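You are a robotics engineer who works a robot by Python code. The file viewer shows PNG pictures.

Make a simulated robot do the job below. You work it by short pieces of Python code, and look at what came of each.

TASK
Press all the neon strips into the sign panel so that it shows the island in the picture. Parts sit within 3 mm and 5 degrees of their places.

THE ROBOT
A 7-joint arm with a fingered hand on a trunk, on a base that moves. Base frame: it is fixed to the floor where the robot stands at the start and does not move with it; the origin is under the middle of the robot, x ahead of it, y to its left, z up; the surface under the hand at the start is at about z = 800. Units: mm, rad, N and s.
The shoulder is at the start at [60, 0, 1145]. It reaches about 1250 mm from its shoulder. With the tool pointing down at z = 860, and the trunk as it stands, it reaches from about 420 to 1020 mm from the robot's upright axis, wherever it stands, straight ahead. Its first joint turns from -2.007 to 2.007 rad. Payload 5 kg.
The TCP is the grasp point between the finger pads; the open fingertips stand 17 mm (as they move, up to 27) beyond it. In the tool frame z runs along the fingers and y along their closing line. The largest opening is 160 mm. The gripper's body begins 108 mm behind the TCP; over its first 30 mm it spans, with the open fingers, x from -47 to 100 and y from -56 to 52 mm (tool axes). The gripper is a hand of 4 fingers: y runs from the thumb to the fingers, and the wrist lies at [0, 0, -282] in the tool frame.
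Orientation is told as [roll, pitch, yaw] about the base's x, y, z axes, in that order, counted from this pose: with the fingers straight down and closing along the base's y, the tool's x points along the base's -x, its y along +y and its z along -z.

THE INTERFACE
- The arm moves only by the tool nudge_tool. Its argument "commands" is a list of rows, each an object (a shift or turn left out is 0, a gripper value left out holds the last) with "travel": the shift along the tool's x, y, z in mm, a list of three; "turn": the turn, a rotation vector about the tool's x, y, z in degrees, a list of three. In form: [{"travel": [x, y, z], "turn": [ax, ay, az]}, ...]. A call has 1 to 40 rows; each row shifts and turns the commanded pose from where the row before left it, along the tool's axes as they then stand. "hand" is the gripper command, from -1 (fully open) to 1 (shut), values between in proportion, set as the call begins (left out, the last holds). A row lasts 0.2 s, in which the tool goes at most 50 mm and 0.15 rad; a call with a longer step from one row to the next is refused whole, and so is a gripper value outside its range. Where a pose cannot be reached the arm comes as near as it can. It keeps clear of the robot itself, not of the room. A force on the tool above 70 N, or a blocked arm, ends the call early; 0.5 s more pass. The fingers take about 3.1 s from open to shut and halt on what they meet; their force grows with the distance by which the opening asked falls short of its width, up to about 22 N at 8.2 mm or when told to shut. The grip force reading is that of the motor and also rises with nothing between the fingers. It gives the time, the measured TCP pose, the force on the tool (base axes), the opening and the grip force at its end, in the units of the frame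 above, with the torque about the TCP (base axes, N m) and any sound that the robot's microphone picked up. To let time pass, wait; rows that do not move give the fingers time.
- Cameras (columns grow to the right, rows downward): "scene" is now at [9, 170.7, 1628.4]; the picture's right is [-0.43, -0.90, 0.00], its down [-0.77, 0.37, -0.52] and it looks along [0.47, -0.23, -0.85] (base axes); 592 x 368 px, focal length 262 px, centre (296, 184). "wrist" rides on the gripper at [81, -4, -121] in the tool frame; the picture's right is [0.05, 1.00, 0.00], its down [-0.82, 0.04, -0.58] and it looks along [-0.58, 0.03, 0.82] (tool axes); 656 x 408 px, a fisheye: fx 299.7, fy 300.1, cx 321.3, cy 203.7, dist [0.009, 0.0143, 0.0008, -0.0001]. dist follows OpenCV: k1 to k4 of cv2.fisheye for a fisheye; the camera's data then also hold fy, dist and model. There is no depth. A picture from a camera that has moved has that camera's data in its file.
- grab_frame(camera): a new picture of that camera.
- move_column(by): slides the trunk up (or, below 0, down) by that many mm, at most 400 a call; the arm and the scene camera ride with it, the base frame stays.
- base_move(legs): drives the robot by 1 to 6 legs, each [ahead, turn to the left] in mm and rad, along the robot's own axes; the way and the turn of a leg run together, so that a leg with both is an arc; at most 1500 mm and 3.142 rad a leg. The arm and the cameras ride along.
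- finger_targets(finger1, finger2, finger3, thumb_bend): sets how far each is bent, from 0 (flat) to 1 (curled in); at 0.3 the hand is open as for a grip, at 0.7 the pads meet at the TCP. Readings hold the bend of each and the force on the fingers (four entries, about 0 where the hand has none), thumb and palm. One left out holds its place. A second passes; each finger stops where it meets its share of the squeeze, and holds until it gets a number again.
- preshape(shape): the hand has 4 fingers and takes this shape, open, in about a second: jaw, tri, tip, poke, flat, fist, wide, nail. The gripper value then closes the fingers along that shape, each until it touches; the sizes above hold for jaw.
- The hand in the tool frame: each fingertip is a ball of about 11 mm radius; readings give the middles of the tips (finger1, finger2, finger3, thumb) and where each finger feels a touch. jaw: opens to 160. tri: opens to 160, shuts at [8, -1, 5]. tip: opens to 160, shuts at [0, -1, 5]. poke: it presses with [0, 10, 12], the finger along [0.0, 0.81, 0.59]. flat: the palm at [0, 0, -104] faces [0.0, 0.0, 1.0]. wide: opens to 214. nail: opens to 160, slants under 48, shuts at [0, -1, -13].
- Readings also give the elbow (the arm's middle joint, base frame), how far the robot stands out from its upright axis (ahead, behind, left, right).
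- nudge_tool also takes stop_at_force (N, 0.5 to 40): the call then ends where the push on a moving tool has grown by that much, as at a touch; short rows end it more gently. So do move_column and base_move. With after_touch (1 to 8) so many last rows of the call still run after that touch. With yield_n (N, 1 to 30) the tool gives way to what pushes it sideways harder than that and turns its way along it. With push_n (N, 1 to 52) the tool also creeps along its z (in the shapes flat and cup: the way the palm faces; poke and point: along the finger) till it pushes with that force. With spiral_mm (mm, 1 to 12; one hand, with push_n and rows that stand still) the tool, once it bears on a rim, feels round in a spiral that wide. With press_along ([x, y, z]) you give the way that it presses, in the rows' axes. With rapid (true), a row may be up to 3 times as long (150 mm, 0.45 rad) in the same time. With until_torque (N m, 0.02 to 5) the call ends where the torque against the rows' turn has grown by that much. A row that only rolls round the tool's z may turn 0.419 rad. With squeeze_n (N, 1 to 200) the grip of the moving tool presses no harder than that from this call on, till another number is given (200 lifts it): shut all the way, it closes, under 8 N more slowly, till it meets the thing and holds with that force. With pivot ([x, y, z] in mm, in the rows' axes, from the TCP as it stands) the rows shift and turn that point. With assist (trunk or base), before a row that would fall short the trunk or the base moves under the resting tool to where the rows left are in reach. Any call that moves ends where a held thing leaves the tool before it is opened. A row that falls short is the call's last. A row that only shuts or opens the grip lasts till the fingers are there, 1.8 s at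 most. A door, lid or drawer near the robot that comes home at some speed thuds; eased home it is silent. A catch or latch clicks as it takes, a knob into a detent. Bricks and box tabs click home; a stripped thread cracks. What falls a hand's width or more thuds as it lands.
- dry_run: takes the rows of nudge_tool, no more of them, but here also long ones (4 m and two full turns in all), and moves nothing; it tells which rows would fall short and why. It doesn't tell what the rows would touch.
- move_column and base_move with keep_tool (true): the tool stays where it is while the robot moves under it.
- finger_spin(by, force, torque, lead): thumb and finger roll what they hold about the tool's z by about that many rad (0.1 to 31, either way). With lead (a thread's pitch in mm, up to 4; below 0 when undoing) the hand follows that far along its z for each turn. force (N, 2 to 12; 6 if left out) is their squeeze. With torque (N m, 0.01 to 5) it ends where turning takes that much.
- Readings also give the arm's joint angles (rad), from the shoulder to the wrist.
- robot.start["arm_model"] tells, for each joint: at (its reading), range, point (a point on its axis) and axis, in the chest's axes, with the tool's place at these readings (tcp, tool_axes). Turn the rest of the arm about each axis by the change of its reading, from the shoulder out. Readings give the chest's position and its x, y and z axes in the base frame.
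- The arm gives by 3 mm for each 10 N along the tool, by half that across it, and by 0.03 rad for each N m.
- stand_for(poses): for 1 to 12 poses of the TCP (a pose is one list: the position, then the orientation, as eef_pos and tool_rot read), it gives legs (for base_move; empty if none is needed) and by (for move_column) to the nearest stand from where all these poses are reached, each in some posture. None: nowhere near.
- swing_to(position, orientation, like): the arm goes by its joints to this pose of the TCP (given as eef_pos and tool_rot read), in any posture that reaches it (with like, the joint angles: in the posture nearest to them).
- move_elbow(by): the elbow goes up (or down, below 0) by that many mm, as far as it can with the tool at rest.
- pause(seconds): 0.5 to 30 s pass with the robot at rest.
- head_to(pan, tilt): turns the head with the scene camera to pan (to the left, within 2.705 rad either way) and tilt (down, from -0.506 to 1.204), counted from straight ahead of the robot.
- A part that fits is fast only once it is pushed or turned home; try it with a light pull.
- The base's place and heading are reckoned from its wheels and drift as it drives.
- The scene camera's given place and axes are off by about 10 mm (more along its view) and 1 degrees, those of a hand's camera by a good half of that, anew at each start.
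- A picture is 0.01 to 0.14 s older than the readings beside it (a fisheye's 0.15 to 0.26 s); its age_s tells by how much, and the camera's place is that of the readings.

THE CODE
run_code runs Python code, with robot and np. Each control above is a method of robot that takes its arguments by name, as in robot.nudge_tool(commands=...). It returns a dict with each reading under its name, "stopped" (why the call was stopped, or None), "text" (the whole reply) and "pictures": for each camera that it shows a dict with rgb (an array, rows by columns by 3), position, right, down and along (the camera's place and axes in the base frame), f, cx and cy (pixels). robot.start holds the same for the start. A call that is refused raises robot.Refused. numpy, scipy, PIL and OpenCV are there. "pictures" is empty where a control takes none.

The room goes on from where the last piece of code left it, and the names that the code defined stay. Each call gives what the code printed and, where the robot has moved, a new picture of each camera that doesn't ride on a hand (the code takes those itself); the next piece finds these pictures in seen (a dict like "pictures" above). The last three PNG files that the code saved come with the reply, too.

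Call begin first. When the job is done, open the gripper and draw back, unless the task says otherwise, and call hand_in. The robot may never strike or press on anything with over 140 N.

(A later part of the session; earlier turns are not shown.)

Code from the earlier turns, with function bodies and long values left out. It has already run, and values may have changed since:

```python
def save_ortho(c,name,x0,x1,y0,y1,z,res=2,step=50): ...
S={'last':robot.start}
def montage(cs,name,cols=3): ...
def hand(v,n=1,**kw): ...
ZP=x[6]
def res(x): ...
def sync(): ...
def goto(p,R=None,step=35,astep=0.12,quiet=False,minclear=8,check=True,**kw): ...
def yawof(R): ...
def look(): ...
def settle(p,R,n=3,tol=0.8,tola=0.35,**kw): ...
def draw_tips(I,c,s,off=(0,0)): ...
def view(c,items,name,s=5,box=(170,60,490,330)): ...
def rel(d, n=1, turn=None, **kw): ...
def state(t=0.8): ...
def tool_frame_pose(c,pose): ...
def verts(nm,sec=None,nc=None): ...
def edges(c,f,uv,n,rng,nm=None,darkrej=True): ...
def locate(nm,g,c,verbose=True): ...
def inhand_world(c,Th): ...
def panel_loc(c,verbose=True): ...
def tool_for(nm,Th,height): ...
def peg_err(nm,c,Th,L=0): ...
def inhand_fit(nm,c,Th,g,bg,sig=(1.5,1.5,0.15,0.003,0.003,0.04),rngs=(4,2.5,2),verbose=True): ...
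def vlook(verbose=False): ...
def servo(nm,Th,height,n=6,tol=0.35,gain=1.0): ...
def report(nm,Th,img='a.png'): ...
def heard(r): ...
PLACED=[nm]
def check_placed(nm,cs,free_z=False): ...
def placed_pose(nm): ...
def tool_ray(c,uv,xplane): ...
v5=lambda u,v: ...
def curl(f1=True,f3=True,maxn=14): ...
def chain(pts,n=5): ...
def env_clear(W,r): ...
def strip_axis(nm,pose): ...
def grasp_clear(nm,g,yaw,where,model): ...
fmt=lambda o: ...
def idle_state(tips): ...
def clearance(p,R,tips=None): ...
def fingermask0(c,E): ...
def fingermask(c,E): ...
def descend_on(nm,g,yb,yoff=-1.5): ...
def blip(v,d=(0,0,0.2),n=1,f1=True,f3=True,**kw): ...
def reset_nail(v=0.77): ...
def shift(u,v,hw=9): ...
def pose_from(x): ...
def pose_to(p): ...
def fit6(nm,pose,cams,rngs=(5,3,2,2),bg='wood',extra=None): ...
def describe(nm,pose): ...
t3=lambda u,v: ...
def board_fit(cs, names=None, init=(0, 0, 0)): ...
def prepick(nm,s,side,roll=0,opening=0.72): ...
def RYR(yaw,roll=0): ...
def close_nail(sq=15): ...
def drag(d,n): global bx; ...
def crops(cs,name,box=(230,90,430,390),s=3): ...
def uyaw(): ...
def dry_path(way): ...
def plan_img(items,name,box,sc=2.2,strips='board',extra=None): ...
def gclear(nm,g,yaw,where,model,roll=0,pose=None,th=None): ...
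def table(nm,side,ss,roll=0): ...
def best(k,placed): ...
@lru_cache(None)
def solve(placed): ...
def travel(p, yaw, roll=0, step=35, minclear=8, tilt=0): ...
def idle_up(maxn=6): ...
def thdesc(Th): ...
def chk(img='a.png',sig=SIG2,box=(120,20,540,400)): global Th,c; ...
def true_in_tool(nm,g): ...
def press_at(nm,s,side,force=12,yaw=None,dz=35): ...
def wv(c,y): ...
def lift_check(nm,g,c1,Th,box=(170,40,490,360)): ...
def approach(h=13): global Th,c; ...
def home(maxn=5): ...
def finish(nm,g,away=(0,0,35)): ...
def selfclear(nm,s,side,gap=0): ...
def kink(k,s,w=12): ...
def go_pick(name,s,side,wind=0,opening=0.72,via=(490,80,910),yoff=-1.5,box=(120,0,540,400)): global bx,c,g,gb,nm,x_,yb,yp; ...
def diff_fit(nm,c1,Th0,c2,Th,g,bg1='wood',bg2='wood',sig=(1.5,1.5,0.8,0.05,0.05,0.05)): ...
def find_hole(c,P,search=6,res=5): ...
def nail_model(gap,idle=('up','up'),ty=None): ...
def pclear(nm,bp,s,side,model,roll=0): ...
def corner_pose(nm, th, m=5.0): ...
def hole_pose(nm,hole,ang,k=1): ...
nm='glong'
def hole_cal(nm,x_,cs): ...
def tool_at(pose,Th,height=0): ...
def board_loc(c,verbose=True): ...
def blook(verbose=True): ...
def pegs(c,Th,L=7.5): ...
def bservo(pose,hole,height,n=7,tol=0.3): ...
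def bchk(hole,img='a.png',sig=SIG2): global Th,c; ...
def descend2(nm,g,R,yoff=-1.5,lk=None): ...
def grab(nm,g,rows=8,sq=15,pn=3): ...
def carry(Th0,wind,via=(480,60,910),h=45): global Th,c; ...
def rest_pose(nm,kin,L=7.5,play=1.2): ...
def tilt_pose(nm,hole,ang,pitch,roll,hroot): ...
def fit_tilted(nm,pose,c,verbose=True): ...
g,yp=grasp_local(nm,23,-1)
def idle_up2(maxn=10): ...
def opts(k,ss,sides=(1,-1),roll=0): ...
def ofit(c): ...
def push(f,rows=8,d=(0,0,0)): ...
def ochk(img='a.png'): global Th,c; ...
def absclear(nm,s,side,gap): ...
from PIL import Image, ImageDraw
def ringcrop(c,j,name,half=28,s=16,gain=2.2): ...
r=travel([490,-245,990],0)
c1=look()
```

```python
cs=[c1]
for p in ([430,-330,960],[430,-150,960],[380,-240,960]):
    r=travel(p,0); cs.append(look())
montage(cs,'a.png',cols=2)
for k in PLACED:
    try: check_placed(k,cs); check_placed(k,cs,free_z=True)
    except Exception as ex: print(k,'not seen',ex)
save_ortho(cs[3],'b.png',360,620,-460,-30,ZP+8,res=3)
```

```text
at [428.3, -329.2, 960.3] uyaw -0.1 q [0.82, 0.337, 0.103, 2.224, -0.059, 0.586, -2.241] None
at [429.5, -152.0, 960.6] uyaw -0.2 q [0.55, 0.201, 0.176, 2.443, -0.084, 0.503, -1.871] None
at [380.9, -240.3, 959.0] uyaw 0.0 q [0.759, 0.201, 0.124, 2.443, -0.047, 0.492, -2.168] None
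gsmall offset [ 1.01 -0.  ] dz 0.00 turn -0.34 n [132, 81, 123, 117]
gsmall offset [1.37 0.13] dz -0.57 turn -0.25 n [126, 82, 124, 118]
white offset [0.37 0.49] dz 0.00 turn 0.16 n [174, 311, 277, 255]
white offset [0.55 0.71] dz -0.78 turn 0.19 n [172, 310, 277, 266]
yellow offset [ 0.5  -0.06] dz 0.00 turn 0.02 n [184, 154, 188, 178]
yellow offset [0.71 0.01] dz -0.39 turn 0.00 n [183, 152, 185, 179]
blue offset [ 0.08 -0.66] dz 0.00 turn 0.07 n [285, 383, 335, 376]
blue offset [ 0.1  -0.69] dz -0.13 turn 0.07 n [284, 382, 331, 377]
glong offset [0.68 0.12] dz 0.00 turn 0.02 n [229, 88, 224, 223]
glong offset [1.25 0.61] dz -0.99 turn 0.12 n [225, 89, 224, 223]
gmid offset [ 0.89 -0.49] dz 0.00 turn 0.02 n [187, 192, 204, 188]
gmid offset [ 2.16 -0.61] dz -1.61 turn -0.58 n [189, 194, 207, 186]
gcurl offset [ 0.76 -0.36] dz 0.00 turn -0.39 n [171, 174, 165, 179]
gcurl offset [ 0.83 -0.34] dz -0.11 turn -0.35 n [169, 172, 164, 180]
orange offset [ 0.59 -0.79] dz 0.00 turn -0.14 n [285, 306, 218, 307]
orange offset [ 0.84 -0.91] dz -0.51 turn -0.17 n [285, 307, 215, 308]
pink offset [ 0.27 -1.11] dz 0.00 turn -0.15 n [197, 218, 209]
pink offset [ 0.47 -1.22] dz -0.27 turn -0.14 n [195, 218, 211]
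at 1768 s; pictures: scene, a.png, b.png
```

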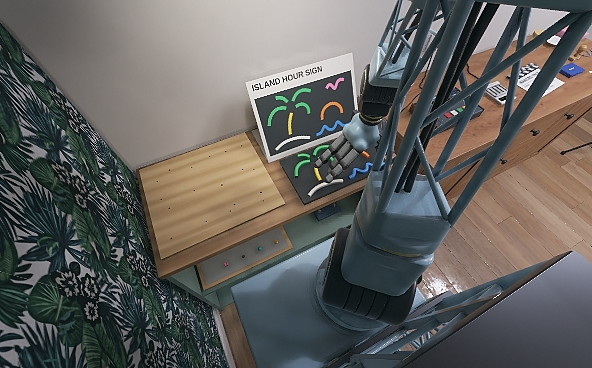

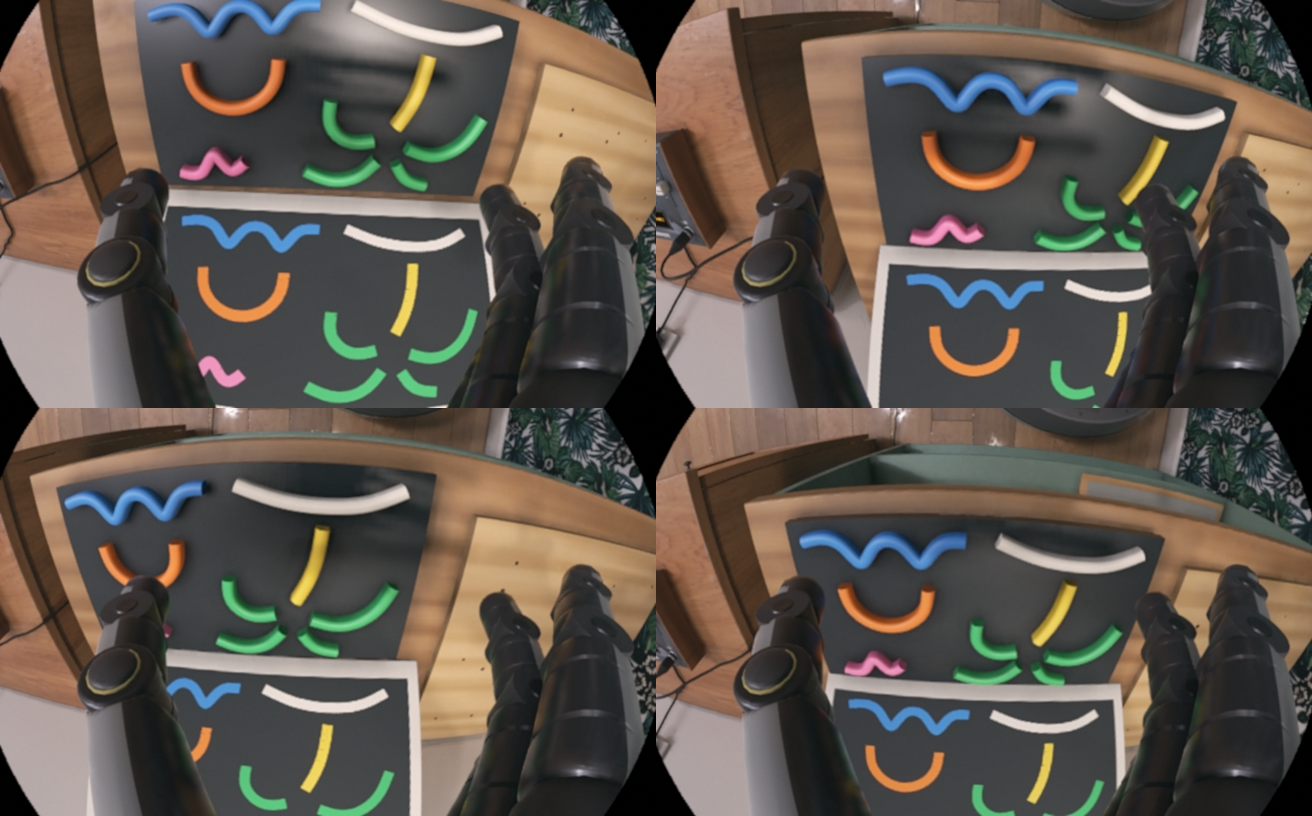

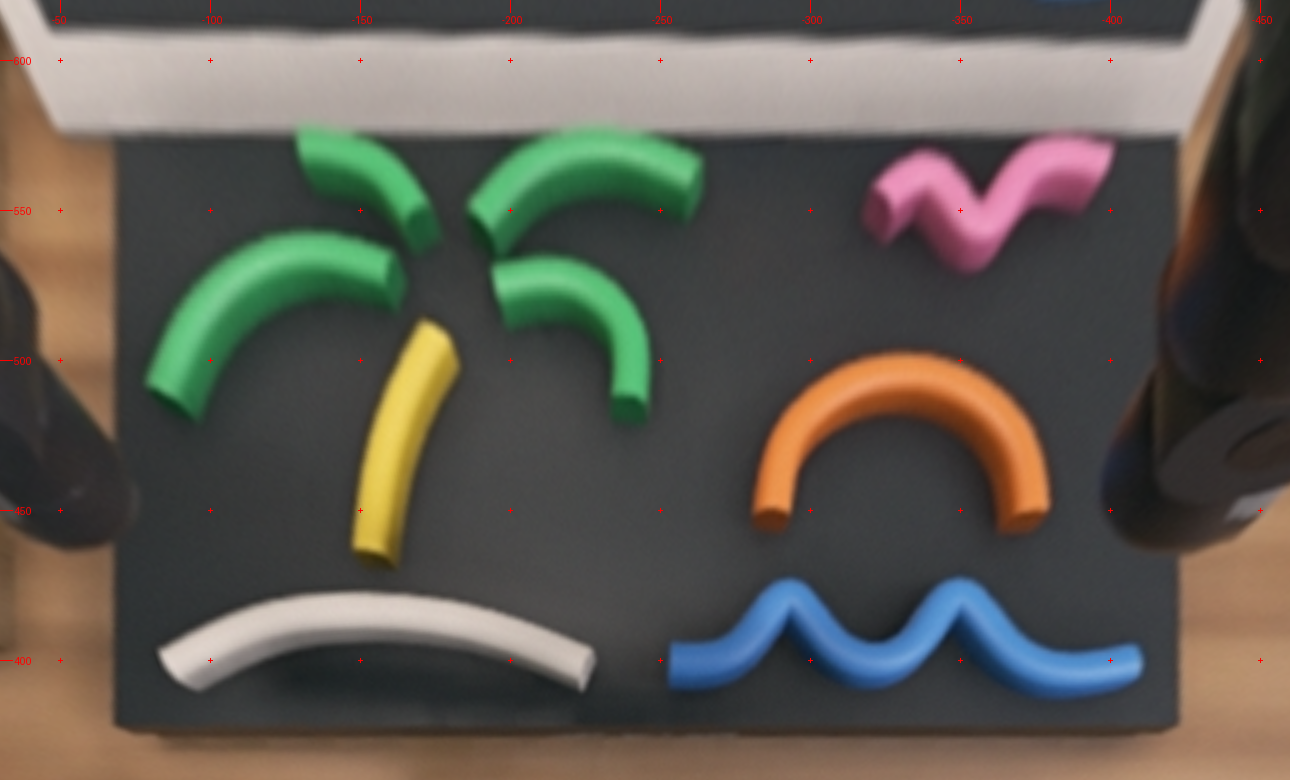

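```python
r=travel([470,-320,1040],0); c5=look()
Image.fromarray(c5['rgb'][::-1,::-1]).resize((656*2,408*2),Image.BICUBIC).save('a.png')
r=travel([430,-100,1040],0)
r=travel([470,100,1000],0)
r=hand(-1,3); r=state(2.0)
print(r['text'])
s=robot.grab_frame(camera='scene')['pictures']['scene']
A=Image.fromarray(s['rgb']).crop((120,30,420,290)).resize((1200,1040),Image.BICUBIC); A.save('b.png')
B=Image.fromarray(robot.start['pictures']['scene']['rgb']).resize((1184,736),Image.BICUBIC); B.save('c.png')
```

```text
at [470.6, -316.3, 1037.5] uyaw -0.0 q [0.763, 0.255, 0.12, 2.114, -0.047, 0.782, -2.183] None
at [427.6, -100.0, 1043.8] uyaw -0.0 q [0.532, 0.002, 0.265, 2.423, -0.003, 0.714, -1.834] None
at [464.9, 96.2, 1004.7] uyaw 0.0 q [0.201, 0.152, 0.464, 2.377, -0.119, 0.632, -1.215] None
  pos [465.3, 96.4, 1004.5] F [0.0, -0.1, 0.1] T [0.02, 0.0, -0.01] gap 159.6 gf 0.0 ff [0.0, 0.1, 0.0, 0.1, 0.1, 0.1] tips [[30.7, 122.7, -12.0], [0.2, 91.3, 6.8], [-30.0, 122.9, -14.2], [0.4, -92.9, 3.4]]
clock: 1775.7
eef_pos: [465.3, 96.4, 1004.5]
tool_rot: [0.002, -0.003, -0.001]
contact_force: [0.0, -0.1, 0.1]
mean force: [-0.04, -0.02, -0.04]
torque: [0.02, 0.0, -0.01]
finger_gap: 159.6
finger_force: 0.0
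shape: nail
bend: [0.03, 0.3, 0.02, 0.3]
finger forces: [0.0, 0.1, 0.0, 0.1, 0.1, 0.1]
fingertips: [[30.7, 122.7, -12.0], [0.2, 91.3, 6.8], [-30.0, 122.9, -14.2], [0.4, -92.9, 3.4]]
joint angles: [0.204, 0.152, 0.464, 2.379, -0.112, 0.628, -1.223]
elbow: [173.2, -3.8, 1632.1]
trunk travel left (down, up): [-500.0, 490.0]
robot x, y, heading: [-0.7, 2.5, -0.002]
stands out: [531.0, 310.0, 350.0, 350.0]
chest position: [0.2, -0.3, 1144.6]
chest axes: [[1.0, 0.0, -0.0001], [0.0, 1.0, -0.0001], [0.0001, 0.0001, 1.0]]
head pan, tilt: [-0.443, 1.019]
at 1776 s; pictures: scene, a.png, b.png, c.png
```

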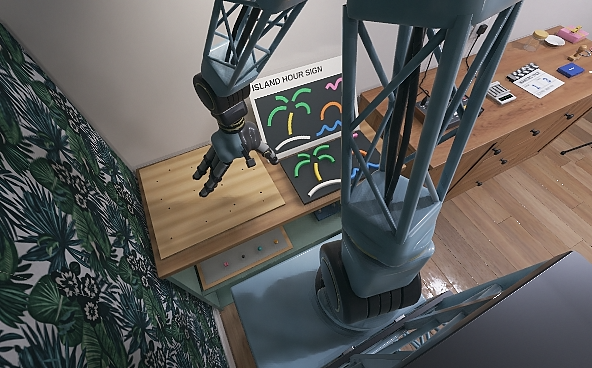

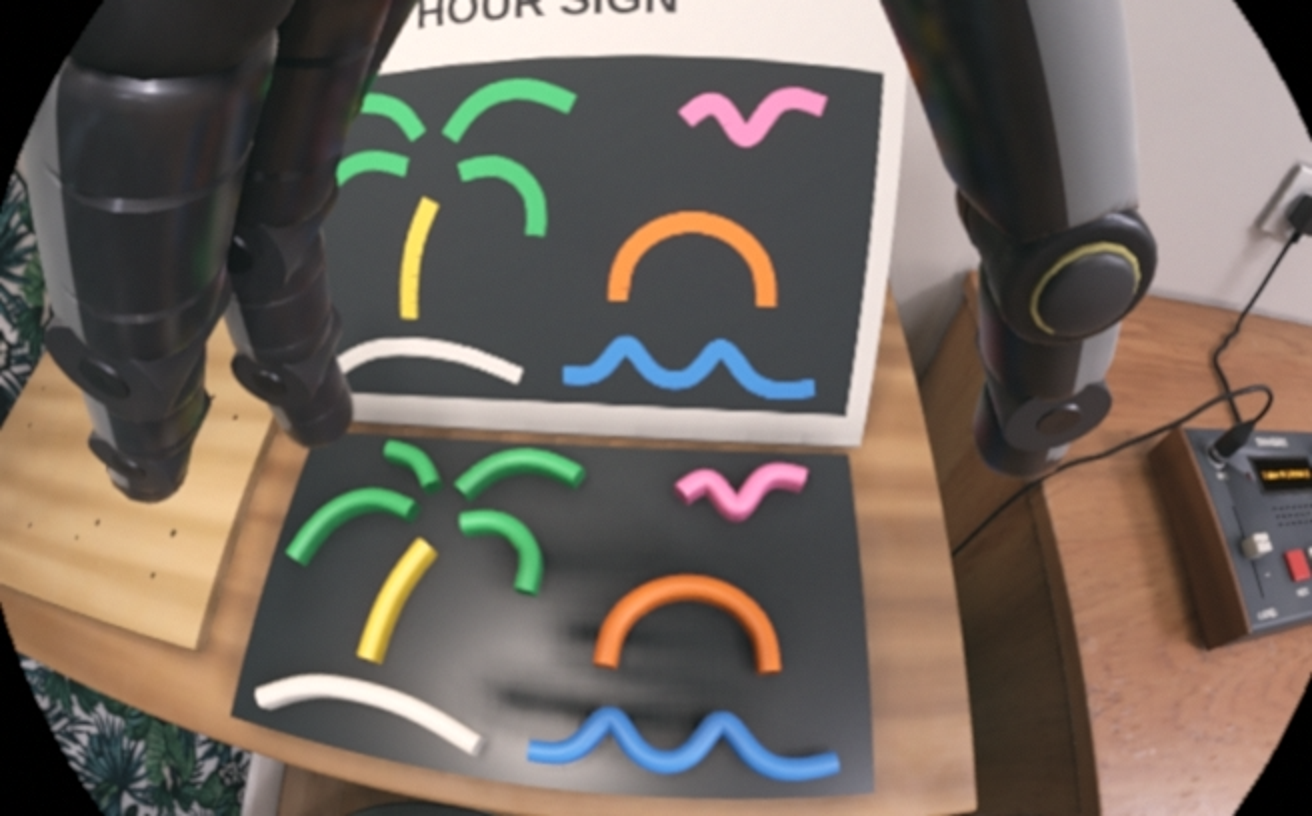

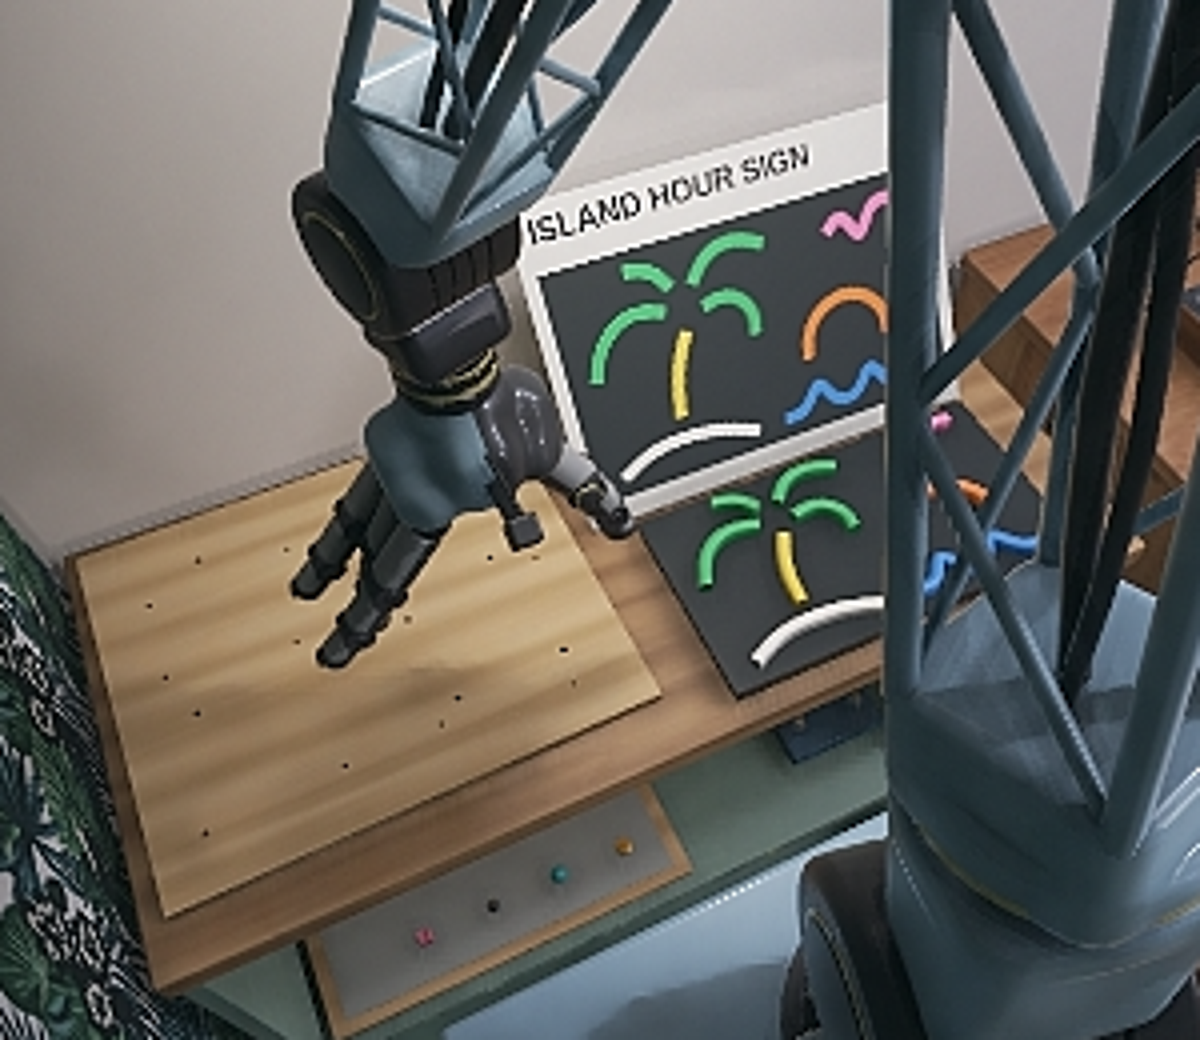

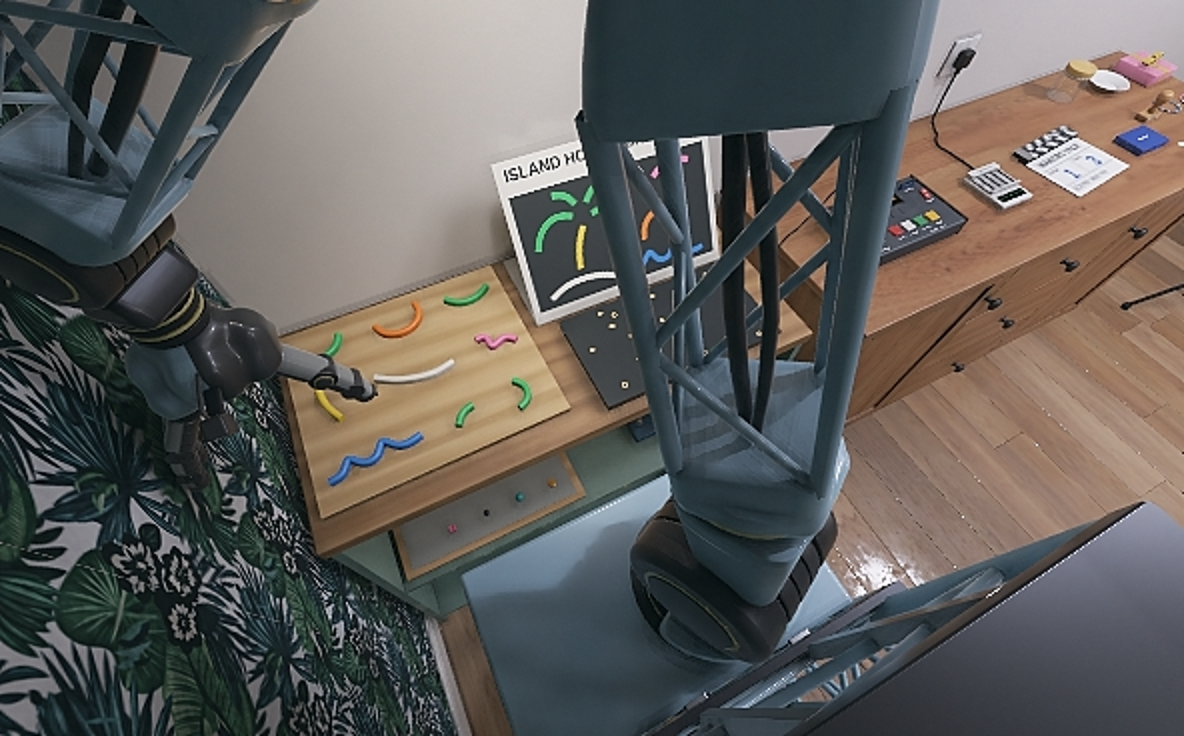

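Request:
hand_in()

```text
Handed in.
```

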